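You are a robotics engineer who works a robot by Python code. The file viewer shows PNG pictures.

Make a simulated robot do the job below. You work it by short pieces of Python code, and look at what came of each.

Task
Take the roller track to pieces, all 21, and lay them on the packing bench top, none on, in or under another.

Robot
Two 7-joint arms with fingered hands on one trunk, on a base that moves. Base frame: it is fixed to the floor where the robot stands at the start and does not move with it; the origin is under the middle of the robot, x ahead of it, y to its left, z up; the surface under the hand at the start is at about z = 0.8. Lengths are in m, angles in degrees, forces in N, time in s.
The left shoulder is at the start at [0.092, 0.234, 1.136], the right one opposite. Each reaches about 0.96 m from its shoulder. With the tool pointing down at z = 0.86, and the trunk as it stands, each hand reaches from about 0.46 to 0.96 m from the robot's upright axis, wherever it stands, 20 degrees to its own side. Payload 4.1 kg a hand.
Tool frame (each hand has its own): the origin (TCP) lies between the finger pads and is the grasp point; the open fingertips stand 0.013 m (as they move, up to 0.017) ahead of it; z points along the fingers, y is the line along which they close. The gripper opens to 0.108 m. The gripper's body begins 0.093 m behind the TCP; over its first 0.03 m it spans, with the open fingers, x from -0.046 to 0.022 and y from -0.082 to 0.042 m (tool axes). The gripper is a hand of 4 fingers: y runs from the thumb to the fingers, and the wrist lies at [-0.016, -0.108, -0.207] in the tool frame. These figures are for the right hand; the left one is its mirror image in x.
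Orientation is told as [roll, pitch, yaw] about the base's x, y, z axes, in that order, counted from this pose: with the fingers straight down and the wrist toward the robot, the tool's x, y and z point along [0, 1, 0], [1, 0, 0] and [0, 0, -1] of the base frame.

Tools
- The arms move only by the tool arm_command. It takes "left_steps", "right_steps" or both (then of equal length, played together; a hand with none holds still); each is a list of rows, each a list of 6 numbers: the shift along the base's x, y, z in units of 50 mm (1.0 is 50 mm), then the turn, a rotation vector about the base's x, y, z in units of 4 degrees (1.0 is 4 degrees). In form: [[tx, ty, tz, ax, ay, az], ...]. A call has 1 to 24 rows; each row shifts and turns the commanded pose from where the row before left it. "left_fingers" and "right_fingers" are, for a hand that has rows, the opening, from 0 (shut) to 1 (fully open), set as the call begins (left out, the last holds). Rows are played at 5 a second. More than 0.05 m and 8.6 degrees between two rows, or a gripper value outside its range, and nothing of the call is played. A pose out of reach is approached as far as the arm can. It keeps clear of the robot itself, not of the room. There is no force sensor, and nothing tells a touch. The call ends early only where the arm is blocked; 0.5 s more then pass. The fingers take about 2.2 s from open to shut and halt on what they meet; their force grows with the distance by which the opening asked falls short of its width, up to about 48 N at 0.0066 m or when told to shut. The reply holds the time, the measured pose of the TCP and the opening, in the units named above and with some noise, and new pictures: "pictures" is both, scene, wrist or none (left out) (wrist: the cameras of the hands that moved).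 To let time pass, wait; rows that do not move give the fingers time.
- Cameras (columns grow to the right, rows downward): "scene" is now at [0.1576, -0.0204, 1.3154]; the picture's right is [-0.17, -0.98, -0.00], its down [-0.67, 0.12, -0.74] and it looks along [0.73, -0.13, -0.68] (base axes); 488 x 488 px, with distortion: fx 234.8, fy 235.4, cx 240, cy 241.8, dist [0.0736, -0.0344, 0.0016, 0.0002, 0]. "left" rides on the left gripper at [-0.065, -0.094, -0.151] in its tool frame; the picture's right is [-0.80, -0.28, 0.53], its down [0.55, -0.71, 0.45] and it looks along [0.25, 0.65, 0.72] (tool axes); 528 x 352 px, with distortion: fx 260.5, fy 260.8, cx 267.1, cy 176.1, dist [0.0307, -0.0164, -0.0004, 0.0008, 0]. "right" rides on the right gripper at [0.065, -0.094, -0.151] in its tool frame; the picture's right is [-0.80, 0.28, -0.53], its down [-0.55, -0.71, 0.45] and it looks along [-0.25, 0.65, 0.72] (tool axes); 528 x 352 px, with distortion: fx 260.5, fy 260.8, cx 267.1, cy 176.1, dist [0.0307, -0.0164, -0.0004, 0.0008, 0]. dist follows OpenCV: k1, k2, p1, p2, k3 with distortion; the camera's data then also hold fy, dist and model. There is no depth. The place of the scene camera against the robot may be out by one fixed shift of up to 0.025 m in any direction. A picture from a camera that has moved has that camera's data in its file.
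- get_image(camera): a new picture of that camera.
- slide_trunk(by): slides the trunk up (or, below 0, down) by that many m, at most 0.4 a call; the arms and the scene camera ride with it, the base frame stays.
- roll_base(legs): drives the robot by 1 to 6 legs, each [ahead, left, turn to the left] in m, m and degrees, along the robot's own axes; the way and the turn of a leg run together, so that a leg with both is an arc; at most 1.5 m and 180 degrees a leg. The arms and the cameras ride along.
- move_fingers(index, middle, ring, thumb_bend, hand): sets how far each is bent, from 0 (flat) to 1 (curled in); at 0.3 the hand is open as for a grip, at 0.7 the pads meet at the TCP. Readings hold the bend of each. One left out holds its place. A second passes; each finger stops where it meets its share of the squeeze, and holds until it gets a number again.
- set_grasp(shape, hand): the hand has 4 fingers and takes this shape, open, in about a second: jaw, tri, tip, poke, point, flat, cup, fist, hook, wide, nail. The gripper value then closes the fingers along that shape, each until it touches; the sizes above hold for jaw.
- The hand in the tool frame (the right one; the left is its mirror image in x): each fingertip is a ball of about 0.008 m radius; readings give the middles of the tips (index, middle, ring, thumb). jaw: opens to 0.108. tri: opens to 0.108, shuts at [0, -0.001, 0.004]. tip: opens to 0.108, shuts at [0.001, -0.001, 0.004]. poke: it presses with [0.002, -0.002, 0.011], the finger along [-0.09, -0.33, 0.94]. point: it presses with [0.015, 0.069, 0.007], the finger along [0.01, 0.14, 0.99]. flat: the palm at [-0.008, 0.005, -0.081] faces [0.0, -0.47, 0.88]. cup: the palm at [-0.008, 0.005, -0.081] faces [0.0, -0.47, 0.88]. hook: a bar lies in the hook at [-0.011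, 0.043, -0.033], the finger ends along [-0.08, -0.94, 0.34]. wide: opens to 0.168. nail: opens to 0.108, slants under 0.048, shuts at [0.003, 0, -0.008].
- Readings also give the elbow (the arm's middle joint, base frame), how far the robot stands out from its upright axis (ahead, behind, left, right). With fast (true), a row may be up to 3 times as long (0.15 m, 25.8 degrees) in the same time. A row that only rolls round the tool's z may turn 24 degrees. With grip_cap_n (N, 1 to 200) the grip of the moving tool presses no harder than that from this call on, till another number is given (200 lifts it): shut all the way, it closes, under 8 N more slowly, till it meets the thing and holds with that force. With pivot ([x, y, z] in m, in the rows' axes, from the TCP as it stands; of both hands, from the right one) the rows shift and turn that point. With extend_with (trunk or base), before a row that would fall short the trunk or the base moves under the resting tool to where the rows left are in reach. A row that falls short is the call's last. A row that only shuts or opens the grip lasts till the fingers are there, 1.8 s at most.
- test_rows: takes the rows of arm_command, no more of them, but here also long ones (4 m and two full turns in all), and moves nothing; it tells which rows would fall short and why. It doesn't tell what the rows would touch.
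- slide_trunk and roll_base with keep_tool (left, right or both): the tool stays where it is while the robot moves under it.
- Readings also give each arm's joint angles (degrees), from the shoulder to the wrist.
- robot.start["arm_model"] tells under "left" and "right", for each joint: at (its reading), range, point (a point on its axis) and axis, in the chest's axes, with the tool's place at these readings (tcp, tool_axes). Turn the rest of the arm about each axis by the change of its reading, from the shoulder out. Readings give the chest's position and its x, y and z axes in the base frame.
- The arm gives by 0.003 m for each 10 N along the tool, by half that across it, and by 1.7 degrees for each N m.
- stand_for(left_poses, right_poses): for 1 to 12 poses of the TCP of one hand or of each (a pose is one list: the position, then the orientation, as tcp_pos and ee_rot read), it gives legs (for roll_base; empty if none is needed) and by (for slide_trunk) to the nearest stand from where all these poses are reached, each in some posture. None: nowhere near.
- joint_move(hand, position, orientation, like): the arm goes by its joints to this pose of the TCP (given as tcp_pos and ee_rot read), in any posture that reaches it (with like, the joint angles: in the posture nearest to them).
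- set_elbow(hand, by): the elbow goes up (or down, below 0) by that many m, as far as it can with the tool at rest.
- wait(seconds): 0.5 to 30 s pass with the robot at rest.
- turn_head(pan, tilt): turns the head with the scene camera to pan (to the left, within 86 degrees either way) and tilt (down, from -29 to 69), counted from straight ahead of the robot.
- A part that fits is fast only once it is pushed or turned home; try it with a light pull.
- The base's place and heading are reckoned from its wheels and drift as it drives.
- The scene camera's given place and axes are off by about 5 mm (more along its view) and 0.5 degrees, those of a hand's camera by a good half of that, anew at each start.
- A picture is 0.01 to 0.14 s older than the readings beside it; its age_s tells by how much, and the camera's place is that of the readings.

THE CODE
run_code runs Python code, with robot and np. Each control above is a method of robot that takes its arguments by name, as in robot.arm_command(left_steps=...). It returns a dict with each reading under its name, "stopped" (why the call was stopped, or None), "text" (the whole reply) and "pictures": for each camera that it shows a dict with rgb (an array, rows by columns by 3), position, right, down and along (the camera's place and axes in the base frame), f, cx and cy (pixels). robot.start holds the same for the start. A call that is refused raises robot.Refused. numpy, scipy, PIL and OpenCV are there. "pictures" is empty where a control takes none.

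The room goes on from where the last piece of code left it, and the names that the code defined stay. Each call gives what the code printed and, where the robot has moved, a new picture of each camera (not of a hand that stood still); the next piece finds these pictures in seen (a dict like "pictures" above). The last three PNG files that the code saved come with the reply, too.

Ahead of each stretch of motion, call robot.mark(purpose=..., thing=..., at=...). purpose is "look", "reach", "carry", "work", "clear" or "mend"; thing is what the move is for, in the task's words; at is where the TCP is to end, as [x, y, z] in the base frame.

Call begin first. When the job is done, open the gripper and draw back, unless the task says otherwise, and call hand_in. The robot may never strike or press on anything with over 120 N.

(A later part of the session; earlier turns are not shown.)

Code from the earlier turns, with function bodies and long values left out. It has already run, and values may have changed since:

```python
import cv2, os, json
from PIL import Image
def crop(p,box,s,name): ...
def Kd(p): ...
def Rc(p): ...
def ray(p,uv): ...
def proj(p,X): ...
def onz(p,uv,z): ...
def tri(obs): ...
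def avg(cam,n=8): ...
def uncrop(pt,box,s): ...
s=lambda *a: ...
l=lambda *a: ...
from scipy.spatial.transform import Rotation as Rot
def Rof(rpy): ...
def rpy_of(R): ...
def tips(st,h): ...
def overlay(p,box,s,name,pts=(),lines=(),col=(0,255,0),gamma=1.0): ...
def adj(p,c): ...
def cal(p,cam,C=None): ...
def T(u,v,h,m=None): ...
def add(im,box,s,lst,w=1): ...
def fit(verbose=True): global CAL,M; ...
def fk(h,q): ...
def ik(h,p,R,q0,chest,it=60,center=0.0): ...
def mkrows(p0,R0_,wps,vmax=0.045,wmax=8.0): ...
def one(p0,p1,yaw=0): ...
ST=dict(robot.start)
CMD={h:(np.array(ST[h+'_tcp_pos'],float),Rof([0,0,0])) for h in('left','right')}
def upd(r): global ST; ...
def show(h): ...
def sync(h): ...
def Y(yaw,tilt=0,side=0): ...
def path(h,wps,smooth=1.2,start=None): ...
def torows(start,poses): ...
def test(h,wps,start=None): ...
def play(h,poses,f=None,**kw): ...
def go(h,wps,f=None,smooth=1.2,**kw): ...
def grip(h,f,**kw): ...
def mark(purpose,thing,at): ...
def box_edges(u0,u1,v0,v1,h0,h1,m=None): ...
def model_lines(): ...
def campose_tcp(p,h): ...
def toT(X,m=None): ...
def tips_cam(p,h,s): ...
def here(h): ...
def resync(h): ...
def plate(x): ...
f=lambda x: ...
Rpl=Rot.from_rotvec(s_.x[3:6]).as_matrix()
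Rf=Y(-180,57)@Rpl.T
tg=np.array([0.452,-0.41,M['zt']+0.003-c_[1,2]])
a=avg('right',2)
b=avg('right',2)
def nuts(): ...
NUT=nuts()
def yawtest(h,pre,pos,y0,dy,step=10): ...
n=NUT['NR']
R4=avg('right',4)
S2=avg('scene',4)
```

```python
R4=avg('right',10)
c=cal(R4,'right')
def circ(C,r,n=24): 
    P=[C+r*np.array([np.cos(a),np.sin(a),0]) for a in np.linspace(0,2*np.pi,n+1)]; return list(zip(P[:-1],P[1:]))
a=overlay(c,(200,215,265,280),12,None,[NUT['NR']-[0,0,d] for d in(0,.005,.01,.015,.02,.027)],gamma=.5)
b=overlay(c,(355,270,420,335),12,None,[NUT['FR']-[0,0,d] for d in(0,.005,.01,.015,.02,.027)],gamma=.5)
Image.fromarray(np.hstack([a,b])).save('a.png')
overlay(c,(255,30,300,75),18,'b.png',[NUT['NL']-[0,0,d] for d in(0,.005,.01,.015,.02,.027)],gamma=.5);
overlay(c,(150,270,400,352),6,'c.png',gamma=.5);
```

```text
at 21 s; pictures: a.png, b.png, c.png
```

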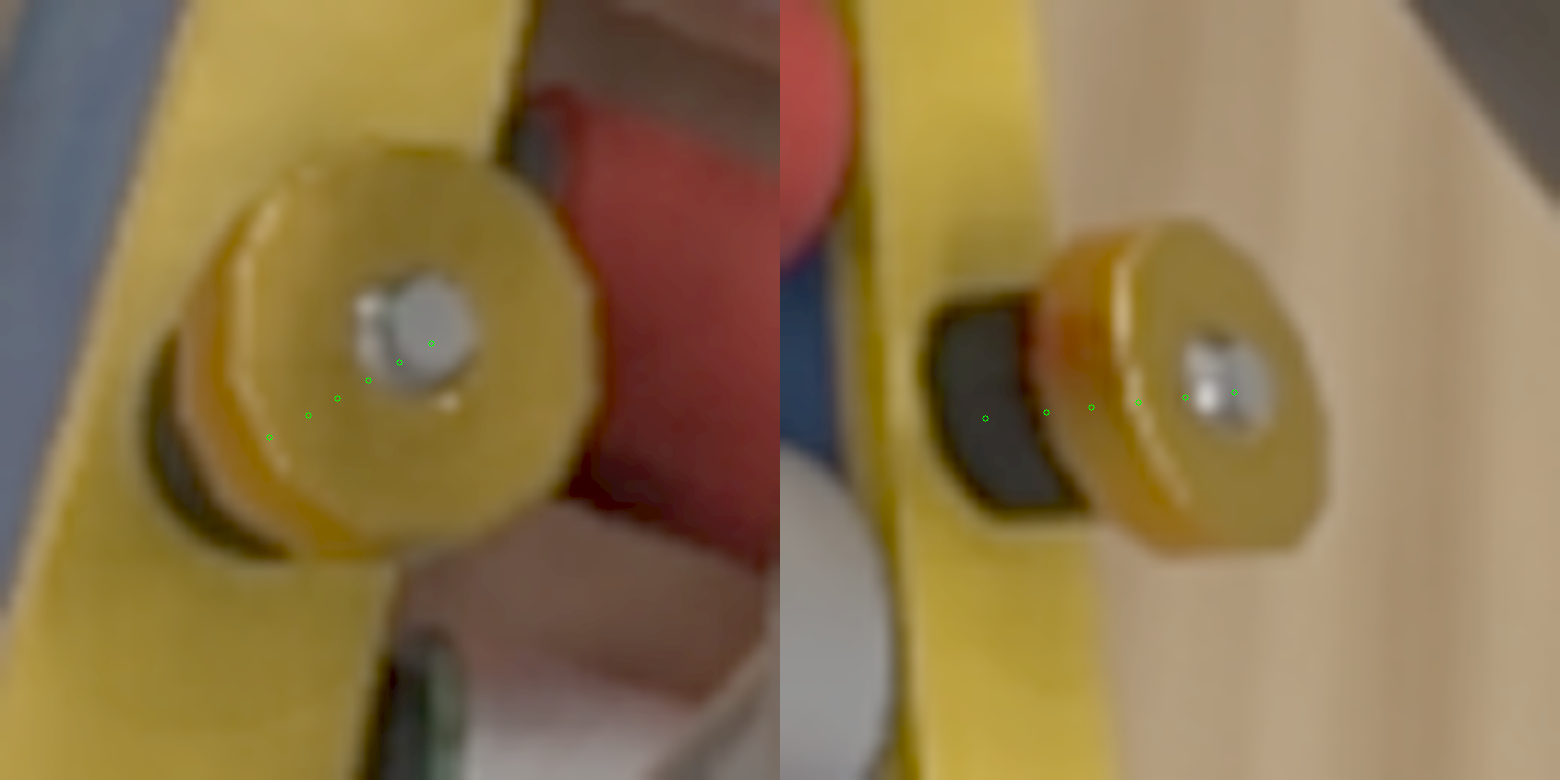

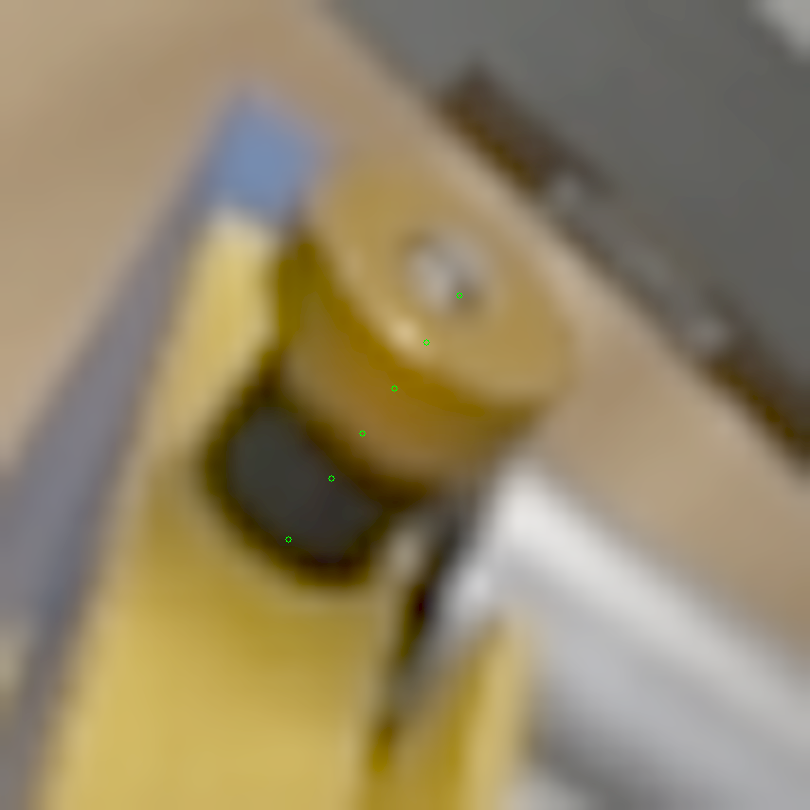

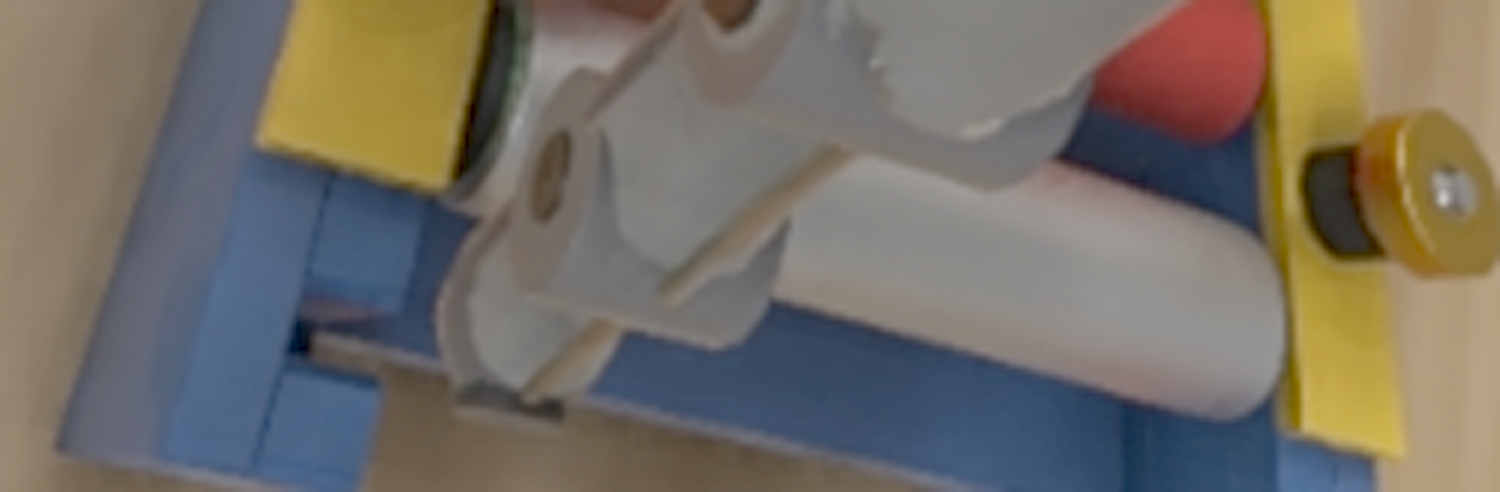

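```python
CMD['right']=(CMD['right'][0]+[-.0012,.0006,-.0018],CMD['right'][1])
g=n+[0,0,-0.0015]
mark('reach','near right nut of the roller track',g)
go('right',[(g+[0,0,.022],None,.005),(g,None,.008)],f=0.40); show('right'); print(ST['right_fingertips'])
a=avg('right',3)
grip('right',0,grip_cap_n=25); show('right'); print(ST['right_fingertips'])
b=avg('right',3)
Image.fromarray(np.hstack([overlay(cal(x,'right'),(190,150,330,300),6,None,[n],gamma=.6) for x in(a,b)])).save('a.png')
```

```text
right t 23.6 pos [0.5868, -0.318, 0.8908] rot [0.0, -0.3, 98.0] w 0.0434 bend [0.54, 0.56, 0.95, 0.54] q [61.4, 72.4, -66.2, 79.5, -51.7, 75.5, 93.5] | cmd [ 0.5869 -0.3173  0.8905] [ 0.  0. 98.] stopped None
[[0.0084, 0.0293, 0.0039], [-0.0091, 0.0274, 0.0042], [-0.0275, -0.0069, -0.0586], [-0.0026, -0.0304, 0.0028]]
right t 25.1 pos [0.5869, -0.3163, 0.8904] rot [0.1, 0.0, 98.3] w 0.021 bend [0.64, 0.64, 0.95, 0.6] q [61.4, 72.4, -66.3, 79.7, -51.9, 75.4, 93.6] | cmd [ 0.5869 -0.3173  0.8905] [ 0.  0. 98.] stopped None
[[0.0095, 0.0147, 0.0049], [-0.0094, 0.0156, 0.0041], [-0.0267, -0.007, -0.0602], [-0.0008, -0.022, 0.0029]]
at 25 s; pictures: scene, right, a.png
```

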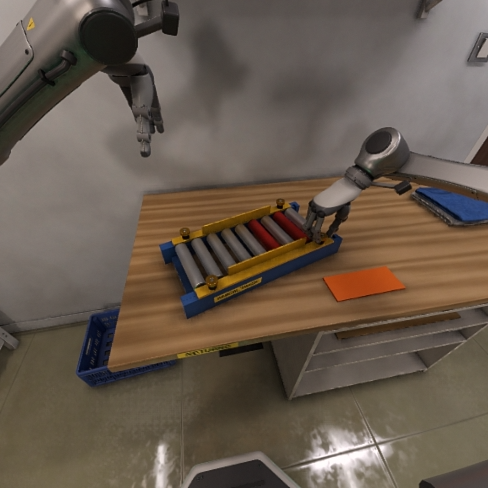

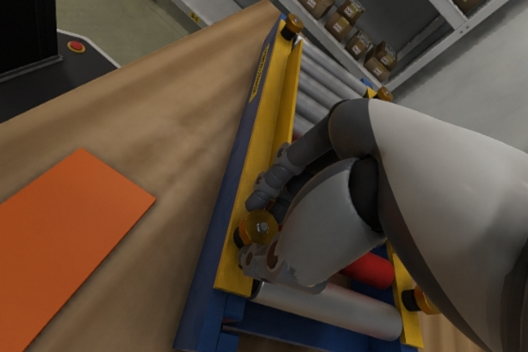

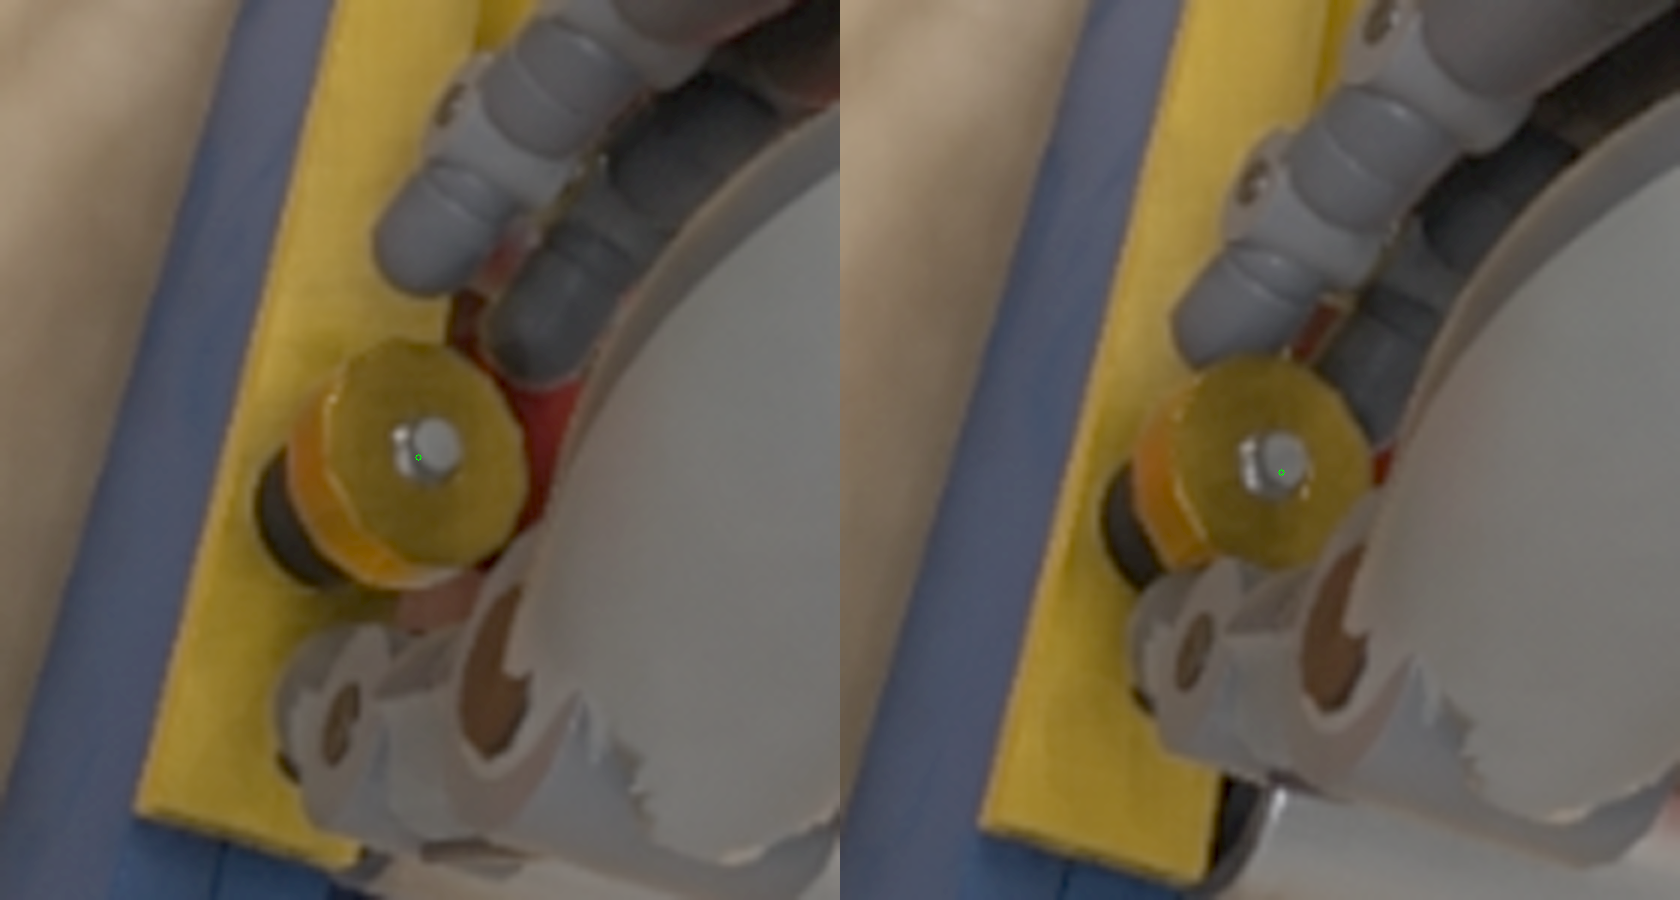

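```python
def turn(h,deg,centre=None,dz=0,step=15,f=None,**kw):
    p,R=CMD[h]; c=p if centre is None else np.array([centre[0],centre[1],p[2]])
    k=int(np.ceil(abs(deg)/step))+1
    w=np.ones(k); w[0]=w[-1]=0.5; s=np.cumsum(w)/w.sum()
    poses=[]
    for t in s:
        Q=Rot.from_euler('z',deg*t,degrees=True).as_matrix(); poses.append((c+Q@(p-c)+[0,0,dz*t],Q@R))
    return play(h,poses,f,**kw)
S_before=avg('scene',4)
cn=np.array([0.5870,-0.3179,0])
mark('work','near right nut of the roller track',g)
try: turn('right',100,cn,0.0005,step=14)
except robot.Refused as e:
    print('refused',e); turn('right',100,None,0,step=14)
show('right'); print(ST['right_fingertips'])
a=avg('right',3); S3=avg('scene',4)
Image.fromarray(np.hstack([overlay(cal(x,'right'),(190,150,330,300),6,None,[n],gamma=.6) for x in(b,a)])).save('a.png')
overlay(cal(S3,'scene'),(145,180,355,330),6,'b.png',list(NUT.values()),model_lines(),gamma=.7);
```

```text
right t 27.4 pos [0.5854, -0.3172, 0.8902] rot [-0.3, -0.2, -162.0] w 0.0182 bend [0.65, 0.65, 1.0, 0.6] q [91.2, 55.6, -104.4, 69.3, -63.4, 106.1, 7.3] | cmd [ 0.5864 -0.3181  0.891 ] [   0.    0. -162.] stopped None
[[0.0103, 0.0147, 0.0034], [-0.0112, 0.014, 0.0047], [-0.0275, -0.005, -0.071], [-0.0014, -0.0192, 0.0025]]
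at 27 s; pictures: scene, right, a.png, b.png
```

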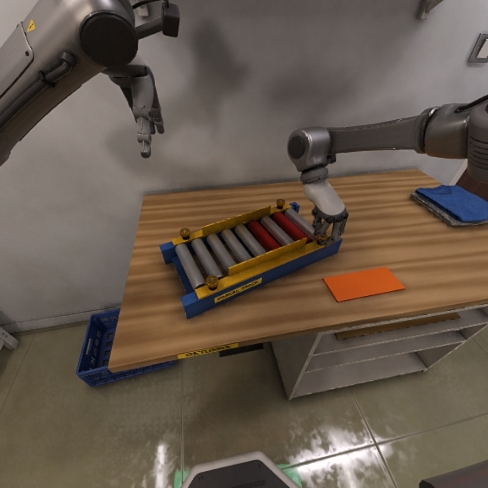

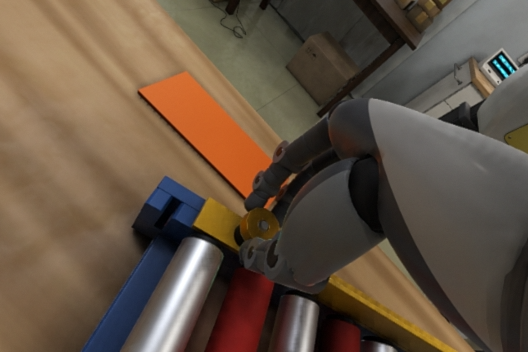

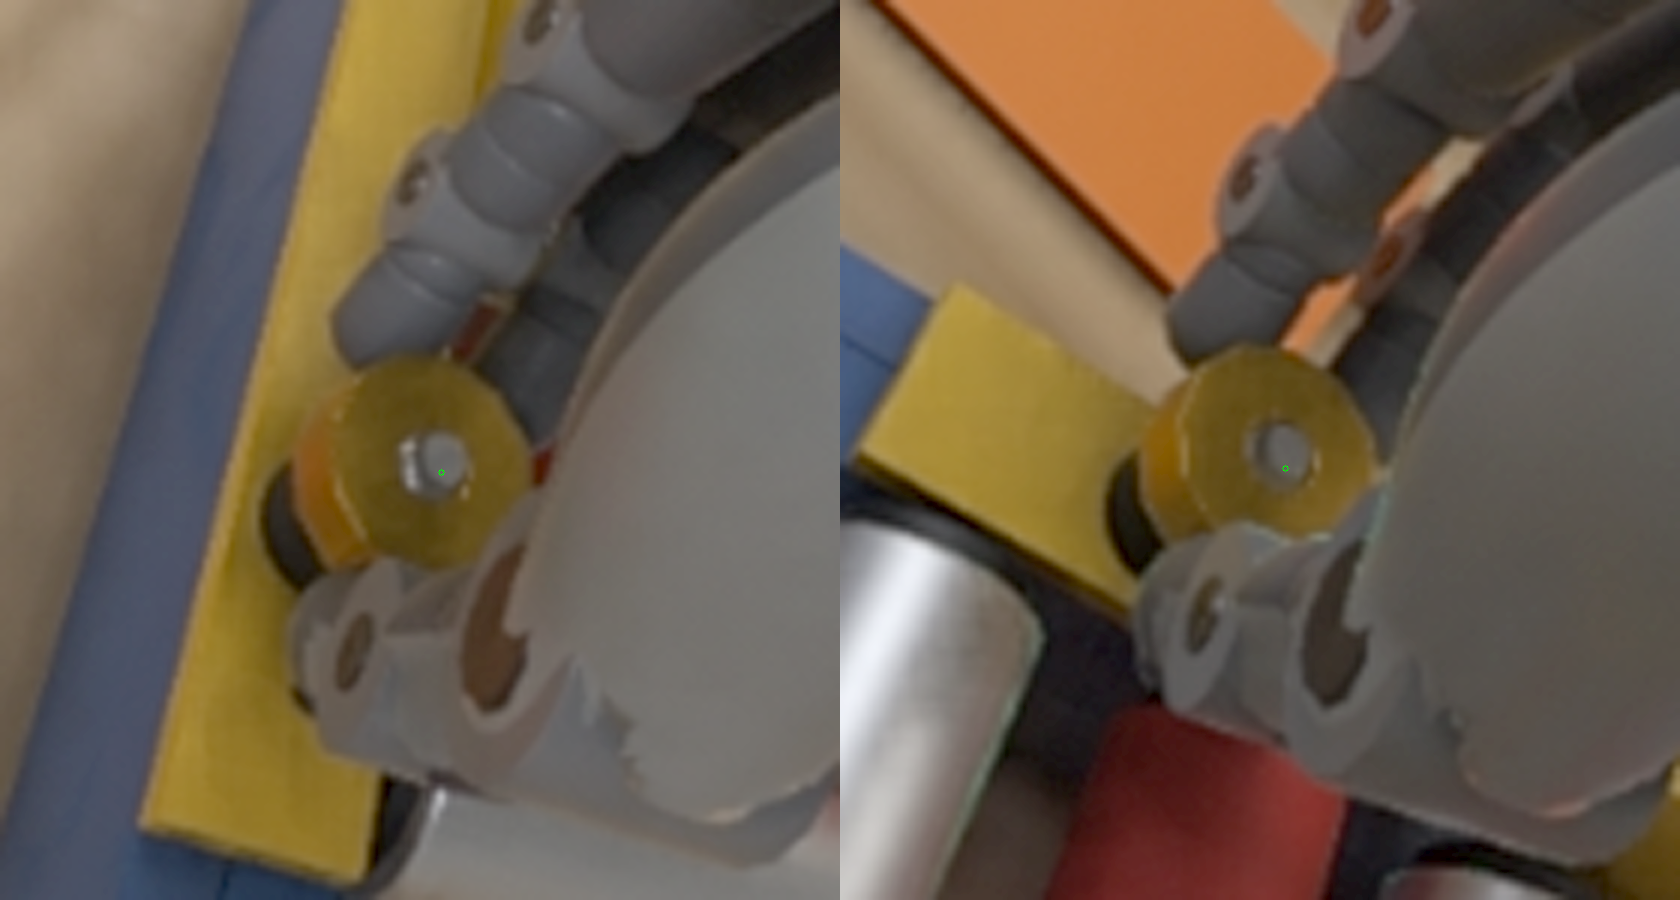

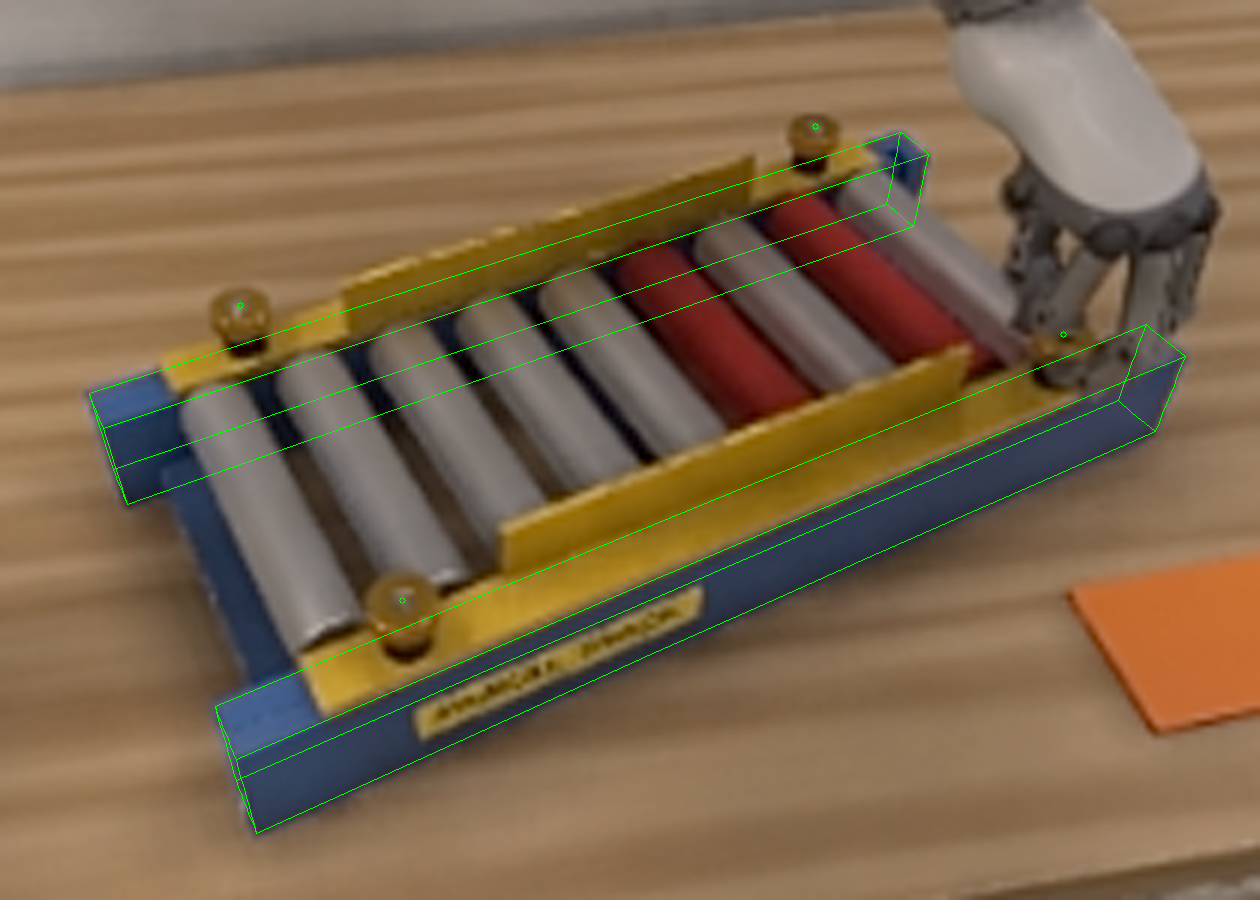

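```python
print(yawtest('right',[],CMD['right'][0],-162,190,10))
turn('right',172,cn,0.001,step=16)
show('right'); print(ST['right_fingertips'])
b=a; a=avg('right',3); S3=avg('scene',4)
Image.fromarray(np.hstack([overlay(cal(x,'right'),(190,150,330,300),6,None,[n],gamma=.6) for x in(b,a)])).save('a.png')
overlay(cal(S3,'scene'),(145,180,355,330),6,'b.png',list(NUT.values()),model_lines(),gamma=.7);
```

```text
(1, 'every row is in reach')
right t 30.3 pos [0.5875, -0.3188, 0.8916] rot [0.0, -0.1, 10.3] w 0.0182 bend [0.65, 0.65, 1.0, 0.6] q [101.2, 83.9, -113.8, 110.5, -106.9, 34.5, -131.6] | cmd [ 0.5876 -0.3178  0.892 ] [ 0.  0. 10.] stopped None
[[0.011, 0.0143, 0.0038], [-0.0091, 0.0148, 0.0042], [-0.0275, -0.005, -0.071], [-0.001, -0.0199, 0.0018]]
at 30 s; pictures: scene, right, a.png, b.png
```

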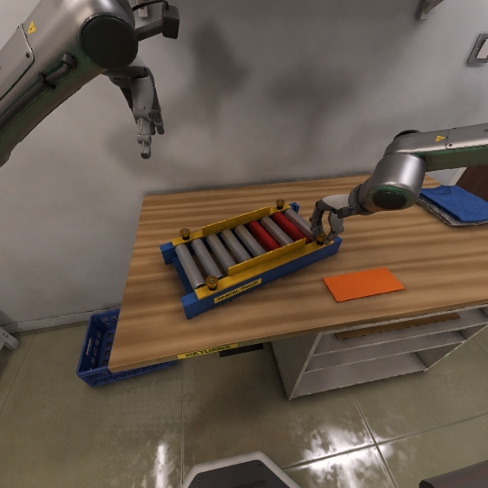

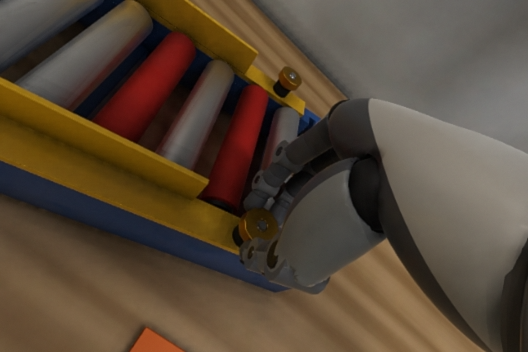

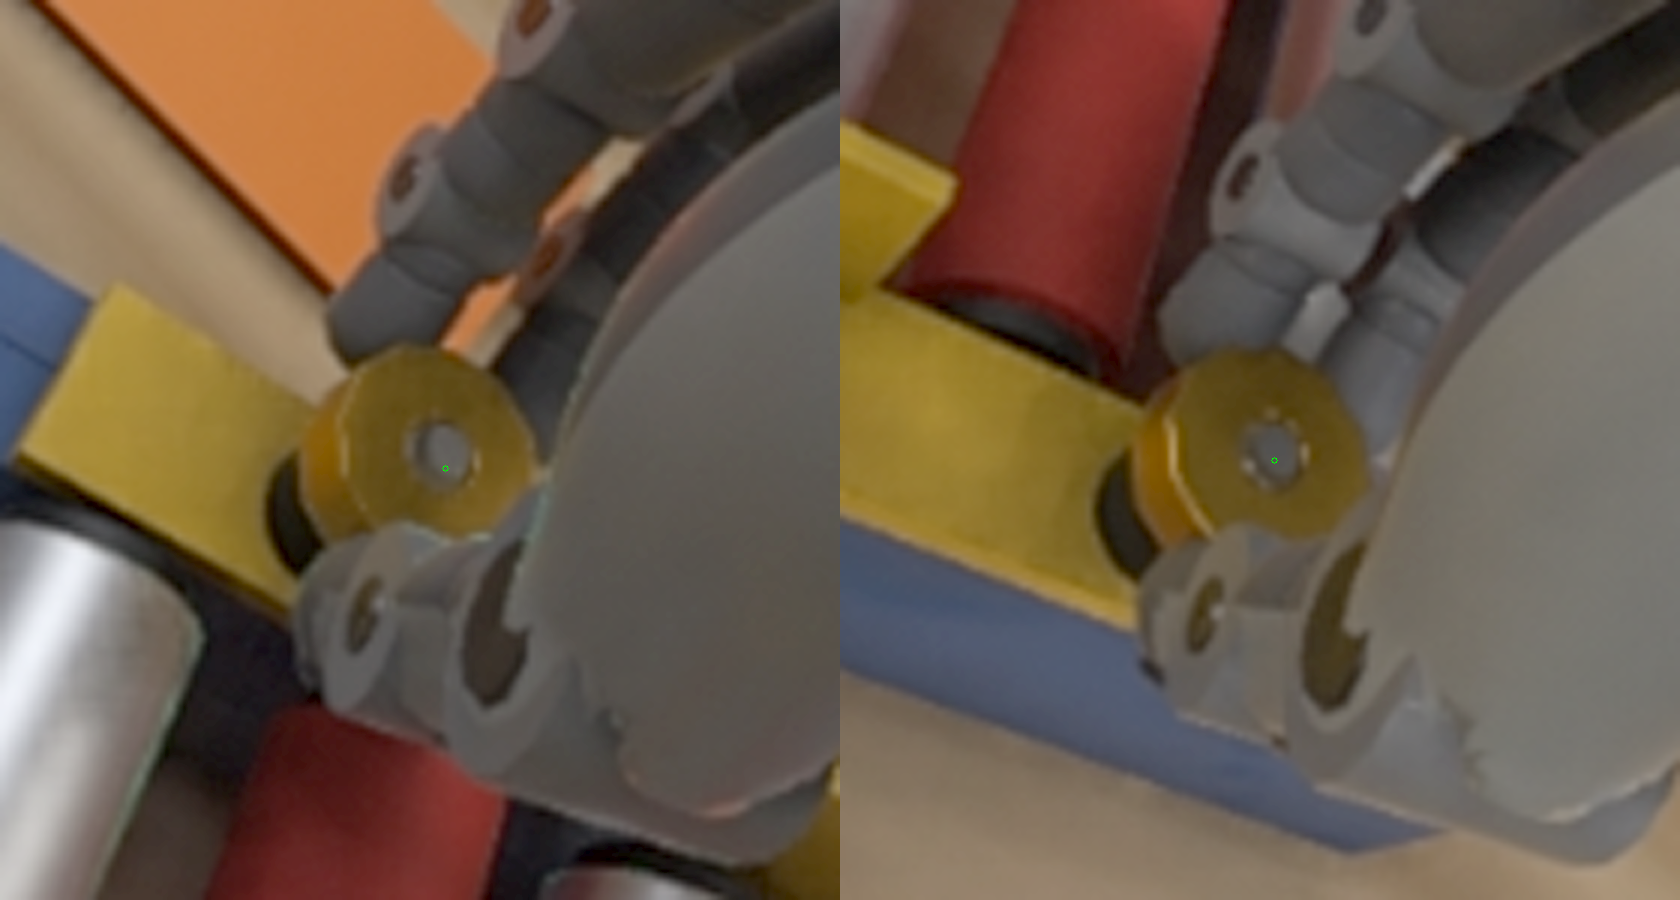

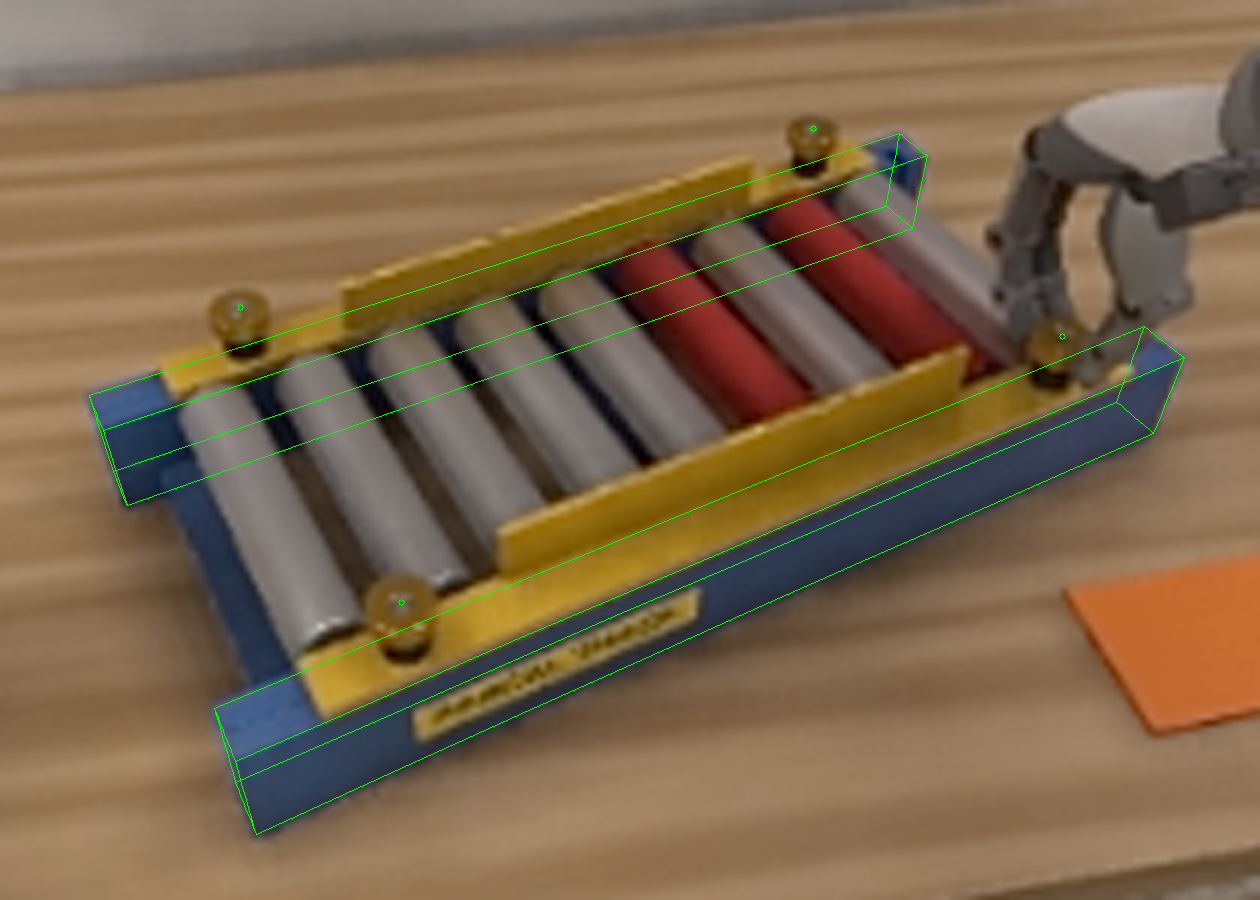

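```python
b=avg('right',8); p0=CMD['right'][0].copy()
play('right',[(p0+[0,0,.0015],CMD['right'][1]),(p0+[0,0,.003],CMD['right'][1])])
show('right'); print(ST['right_fingertips'])
a=avg('right',8)
print(b['position'],a['position'])
Image.fromarray(np.hstack([overlay(cal(x,'right'),(220,190,300,270),10,None,[n],gamma=.6) for x in(b,a)])).save('a.png')
Image.fromarray(np.dstack([cv2.resize(x['rgb'][100:330,100:330,1],None,fx=4,fy=4,interpolation=cv2.INTER_CUBIC) for x in(b,a,a)])).save('b.png')
```

```text
right t 31.2 pos [0.5881, -0.3175, 0.8927] rot [0.2, -0.1, 10.3] w 0.0182 bend [0.65, 0.65, 1.0, 0.59] q [101.3, 83.9, -113.7, 110.4, -106.5, 34.5, -131.8] | cmd [ 0.5876 -0.3178  0.895 ] [ 0.  0. 10.] stopped None
[[0.0112, 0.0128, 0.0034], [-0.0091, 0.0148, 0.0042], [-0.0275, -0.005, -0.071], [-0.001, -0.0199, 0.0018]]
[ 0.4845 -0.271   1.0403] [ 0.4862 -0.2729  1.0425]
at 31 s; pictures: scene, a.png, b.png
```

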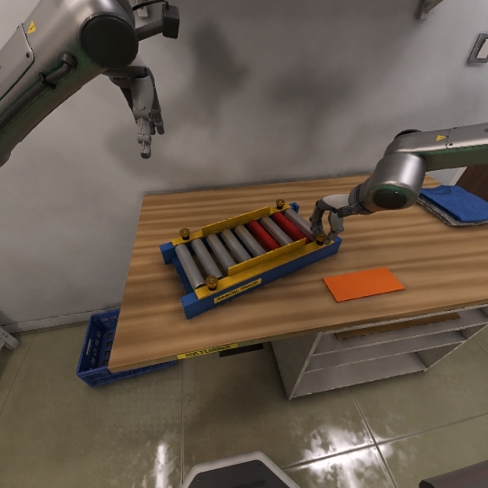

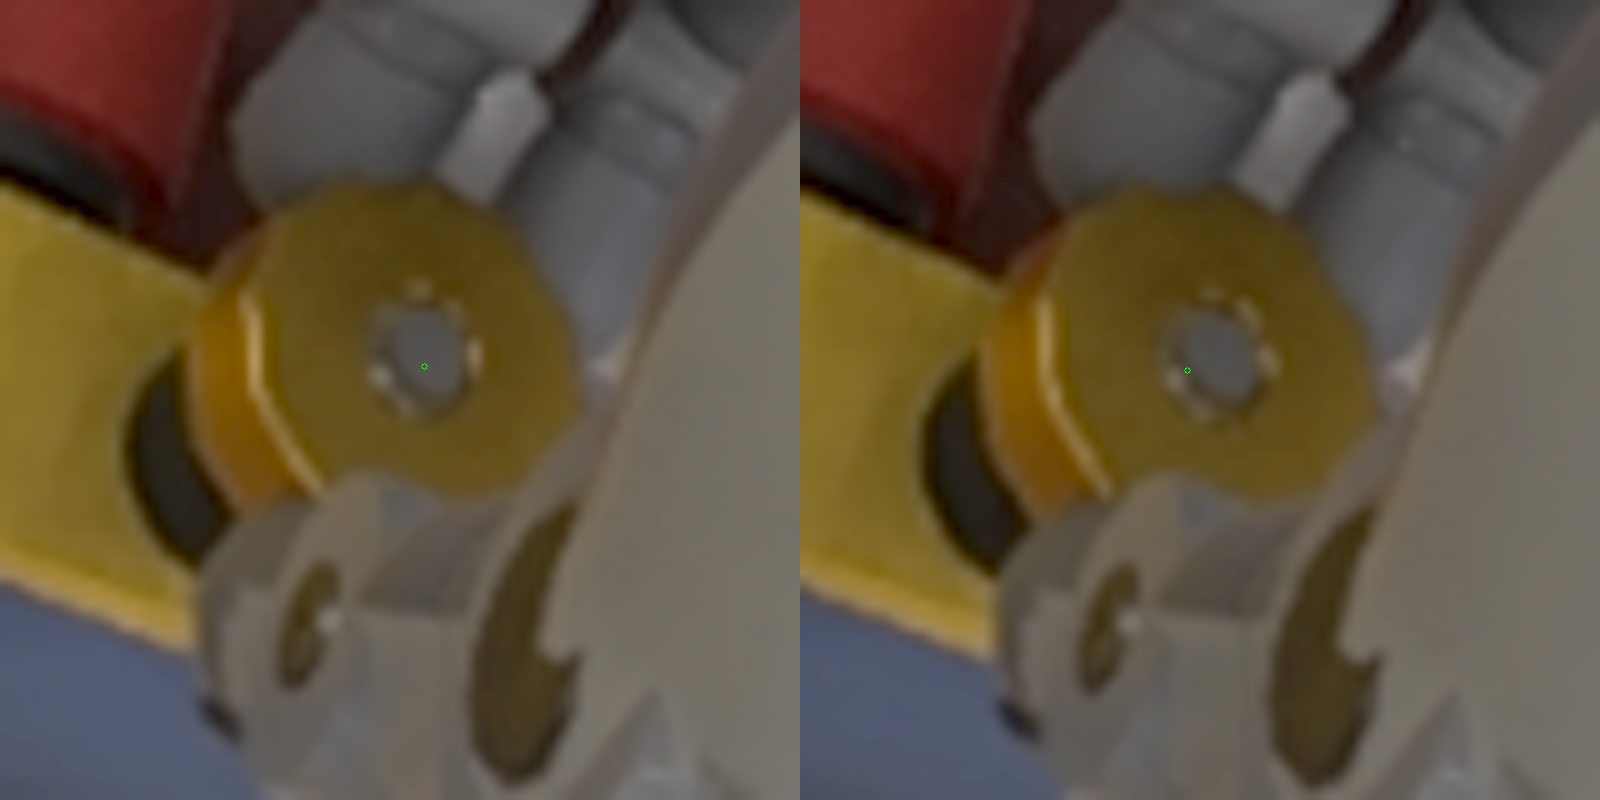

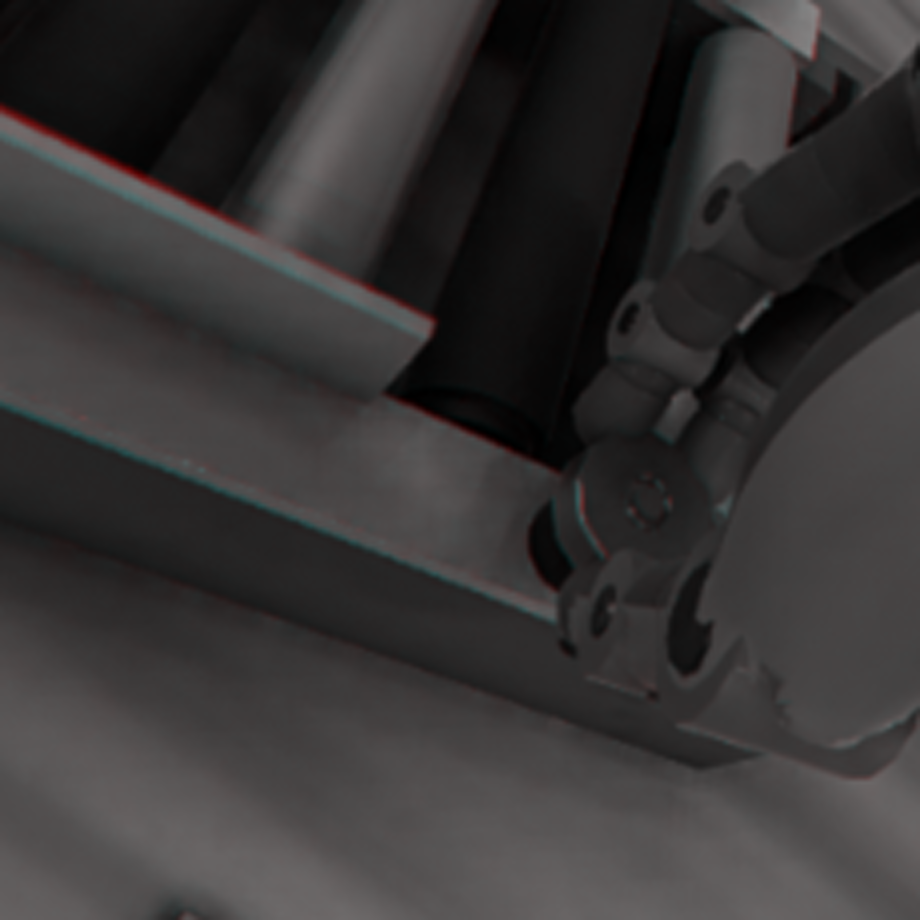

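```python
def turnposes(start,deg,c=None,dz=0,step=18,pull=0):
    p,R=start; c=p if c is None else np.array([c[0],c[1],p[2]])
    k=int(np.ceil(abs(deg)/step))+1
    w=np.ones(k); w[0]=w[-1]=0.5; s=np.cumsum(w)/w.sum(); poses=[]
    for i,t in enumerate(s):
        Q=Rot.from_euler('z',deg*t,degrees=True).as_matrix()
        poses.append((c+Q@(p-c)+[0,0,dz*t+pull*max(0,i-(k-4))/3],Q@R))
    return poses
def testposes(h,poses):
    idx=np.unique(np.linspace(0,len(poses)-1,min(24,len(poses))).round().astype(int))
    return test(h,[poses[i] for i in idx])
def windback(h,deg,z,c,f=0.34):
    p,R=CMD[h]; p1=np.array([p[0],p[1],z])
    poses=[(p,R)]+turnposes((p,R),-deg,c,z-p[2],step=22)
    t=testposes(h,poses)
    if not t.startswith('every'): print(t); raise RuntimeError(t)
    play(h,poses,f)
def stroke(h,deg,c,dz,pull=0.0025,cap=22):
    poses=turnposes(CMD[h],deg,c,dz,step=18,pull=pull)
    t=testposes(h,poses)
    if not t.startswith('every'): print(t); raise RuntimeError(t)
    play(h,[CMD[h]]+poses,0,grip_cap_n=cap)
windback('right',282,0.8925,cn); show('right')
b=avg('right',6)
stroke('right',285,cn,0.0015); show('right'); print(ST['right_fingertips'])
a=avg('right',6)
Image.fromarray(np.hstack([overlay(cal(x,'right'),(220,190,300,270),10,None,[n],gamma=.6) for x in(b,a)])).save('a.png')
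```

```text
right t 35.5 pos [0.5873, -0.3162, 0.8915] rot [0.2, -0.1, 87.9] w 0.0358 bend [0.57, 0.56, 0.95, 0.58] q [82.5, 78.5, -101.9, 86.7, -33.7, 56.9, 90.6] | cmd [ 0.587  -0.3173  0.8925] [ 0.  0. 88.] stopped None
right t 40.2 pos [0.5871, -0.3188, 0.8947] rot [0.0, 0.1, 13.7] w 0.0185 bend [0.65, 0.65, 1.0, 0.6] q [100.8, 84.5, -113.7, 109.4, -102.4, 32.5, -139.4] | cmd [ 0.5876 -0.3177  0.8965] [ 0.  0. 13.] stopped None
[[0.0098, 0.0149, 0.0041], [-0.0092, 0.0154, 0.0038], [-0.0274, -0.0043, -0.0705], [-0.0007, -0.0195, 0.0019]]
at 40 s; pictures: scene, right, a.png
```

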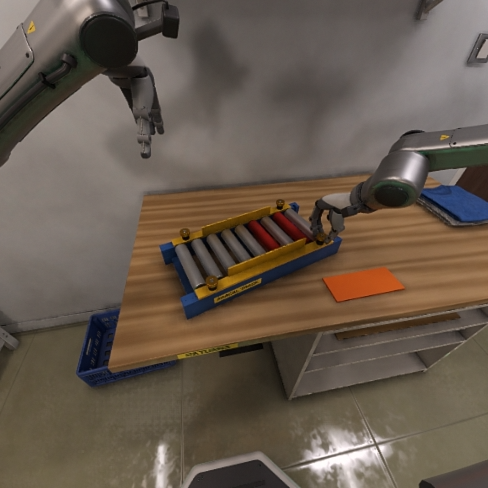

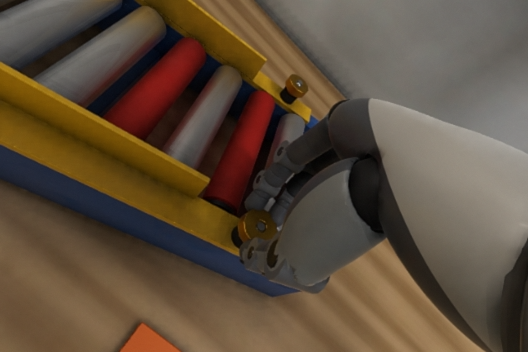

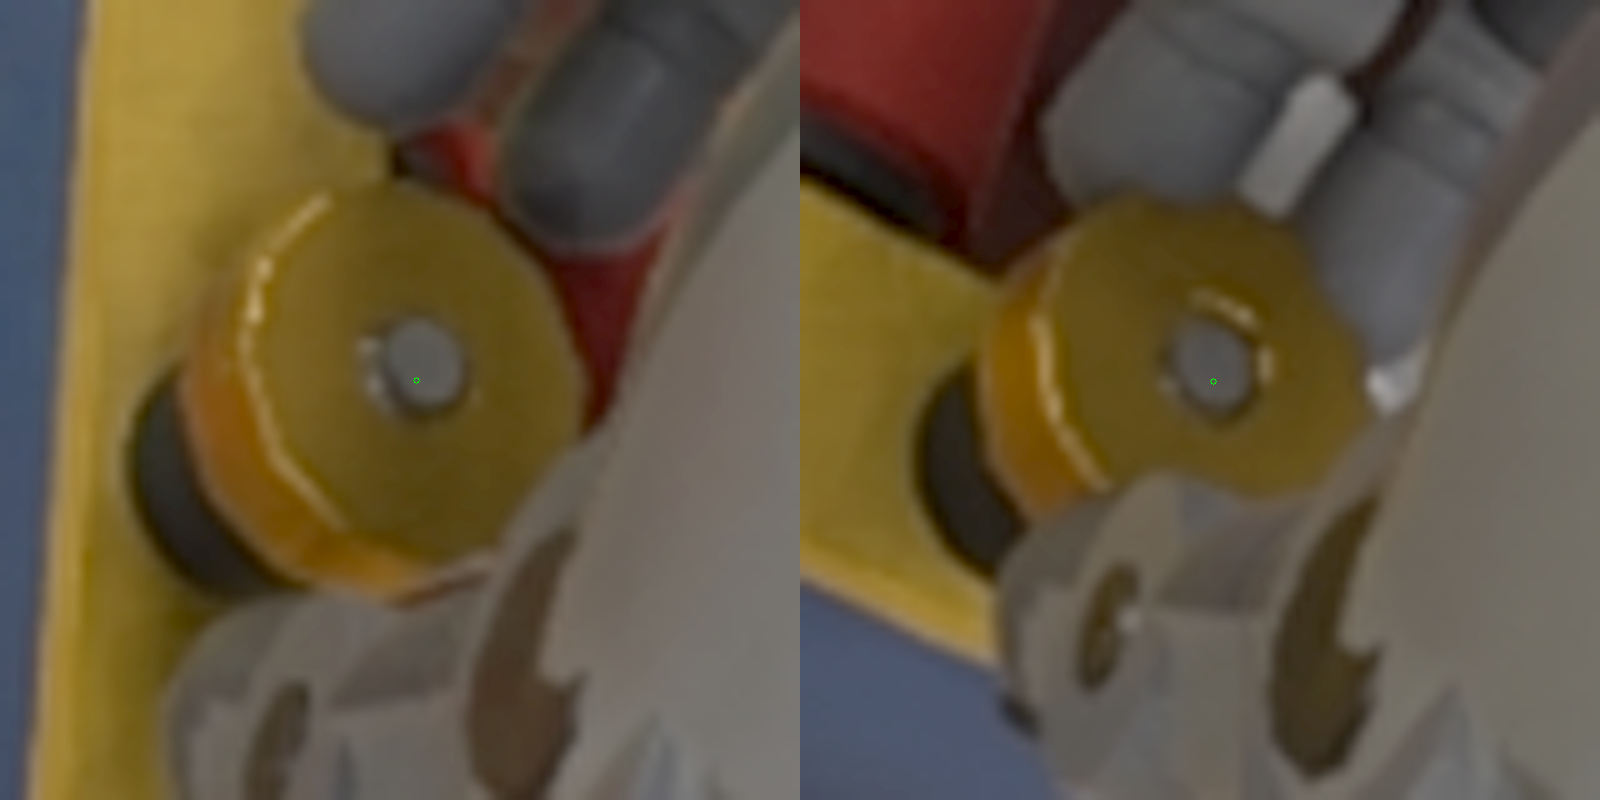

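```python
hist=[a]
def cycle(h,deg,z,c,dz=0.001,pull=0.0025,nn=None):
    windback(h,deg,z,c); zb=ST[h+'_tcp_pos'][2]
    b=avg(h,3)
    stroke(h,deg,c,dz,pull); show(h); print(ST[h+'_fingertips'],'z back',zb)
    a=avg(h,6); hist.append(a); return b,a
def nutview(ims,h,name='a.png'):
    box=(220,190,300,270) if h=='right' else (234,190,314,270)
    Image.fromarray(np.hstack([overlay(x,box,7,None,gamma=.6) for x in ims])).save(name)
b,a=cycle('right',285,0.8925,cn)
nutview([hist[-2],b,a],'right')
```

```text
right t 49.5 pos [0.5869, -0.3189, 0.8932] rot [-0.3, 0.1, 13.6] w 0.0207 bend [0.64, 0.64, 1.0, 0.61] q [101.2, 84.4, -114.3, 109.5, -102.7, 32.7, -138.9] | cmd [ 0.5876 -0.3177  0.896 ] [ 0.  0. 13.] stopped None
[[0.0105, 0.017, 0.004], [-0.0098, 0.016, 0.0027], [-0.0279, -0.0054, -0.0705], [0.0, -0.0181, 0.0022]] z back 0.893
at 50 s; pictures: scene, a.png
```

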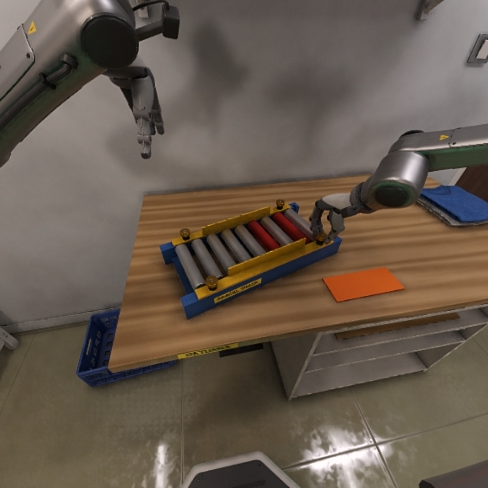

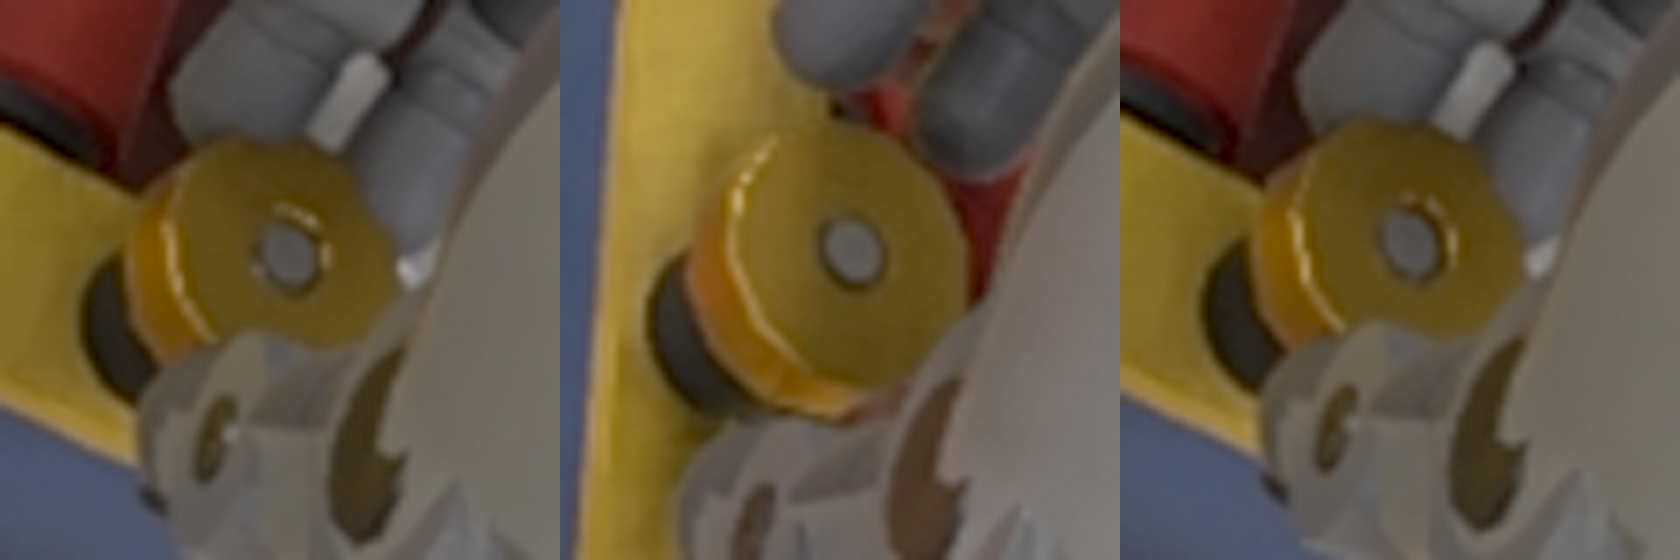

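```python
b,a=cycle('right',285,0.8933,cn)
nutview([hist[-2],b,a],'right')
```

```text
right t 58.5 pos [0.5871, -0.3175, 0.8961] rot [-0.1, 0.0, 13.9] w 0.017 bend [0.64, 0.64, 1.0, 0.61] q [101.3, 84.7, -114.1, 109.7, -102.3, 32.7, -139.5] | cmd [ 0.5876 -0.3177  0.8968] [ 0.  0. 13.] stopped None
[[0.0099, 0.0152, 0.0048], [-0.0082, 0.0157, 0.0038], [-0.0274, -0.0055, -0.0711], [-0.0011, -0.0187, 0.0027]] z back 0.893
at 59 s; pictures: scene, right, a.png
```

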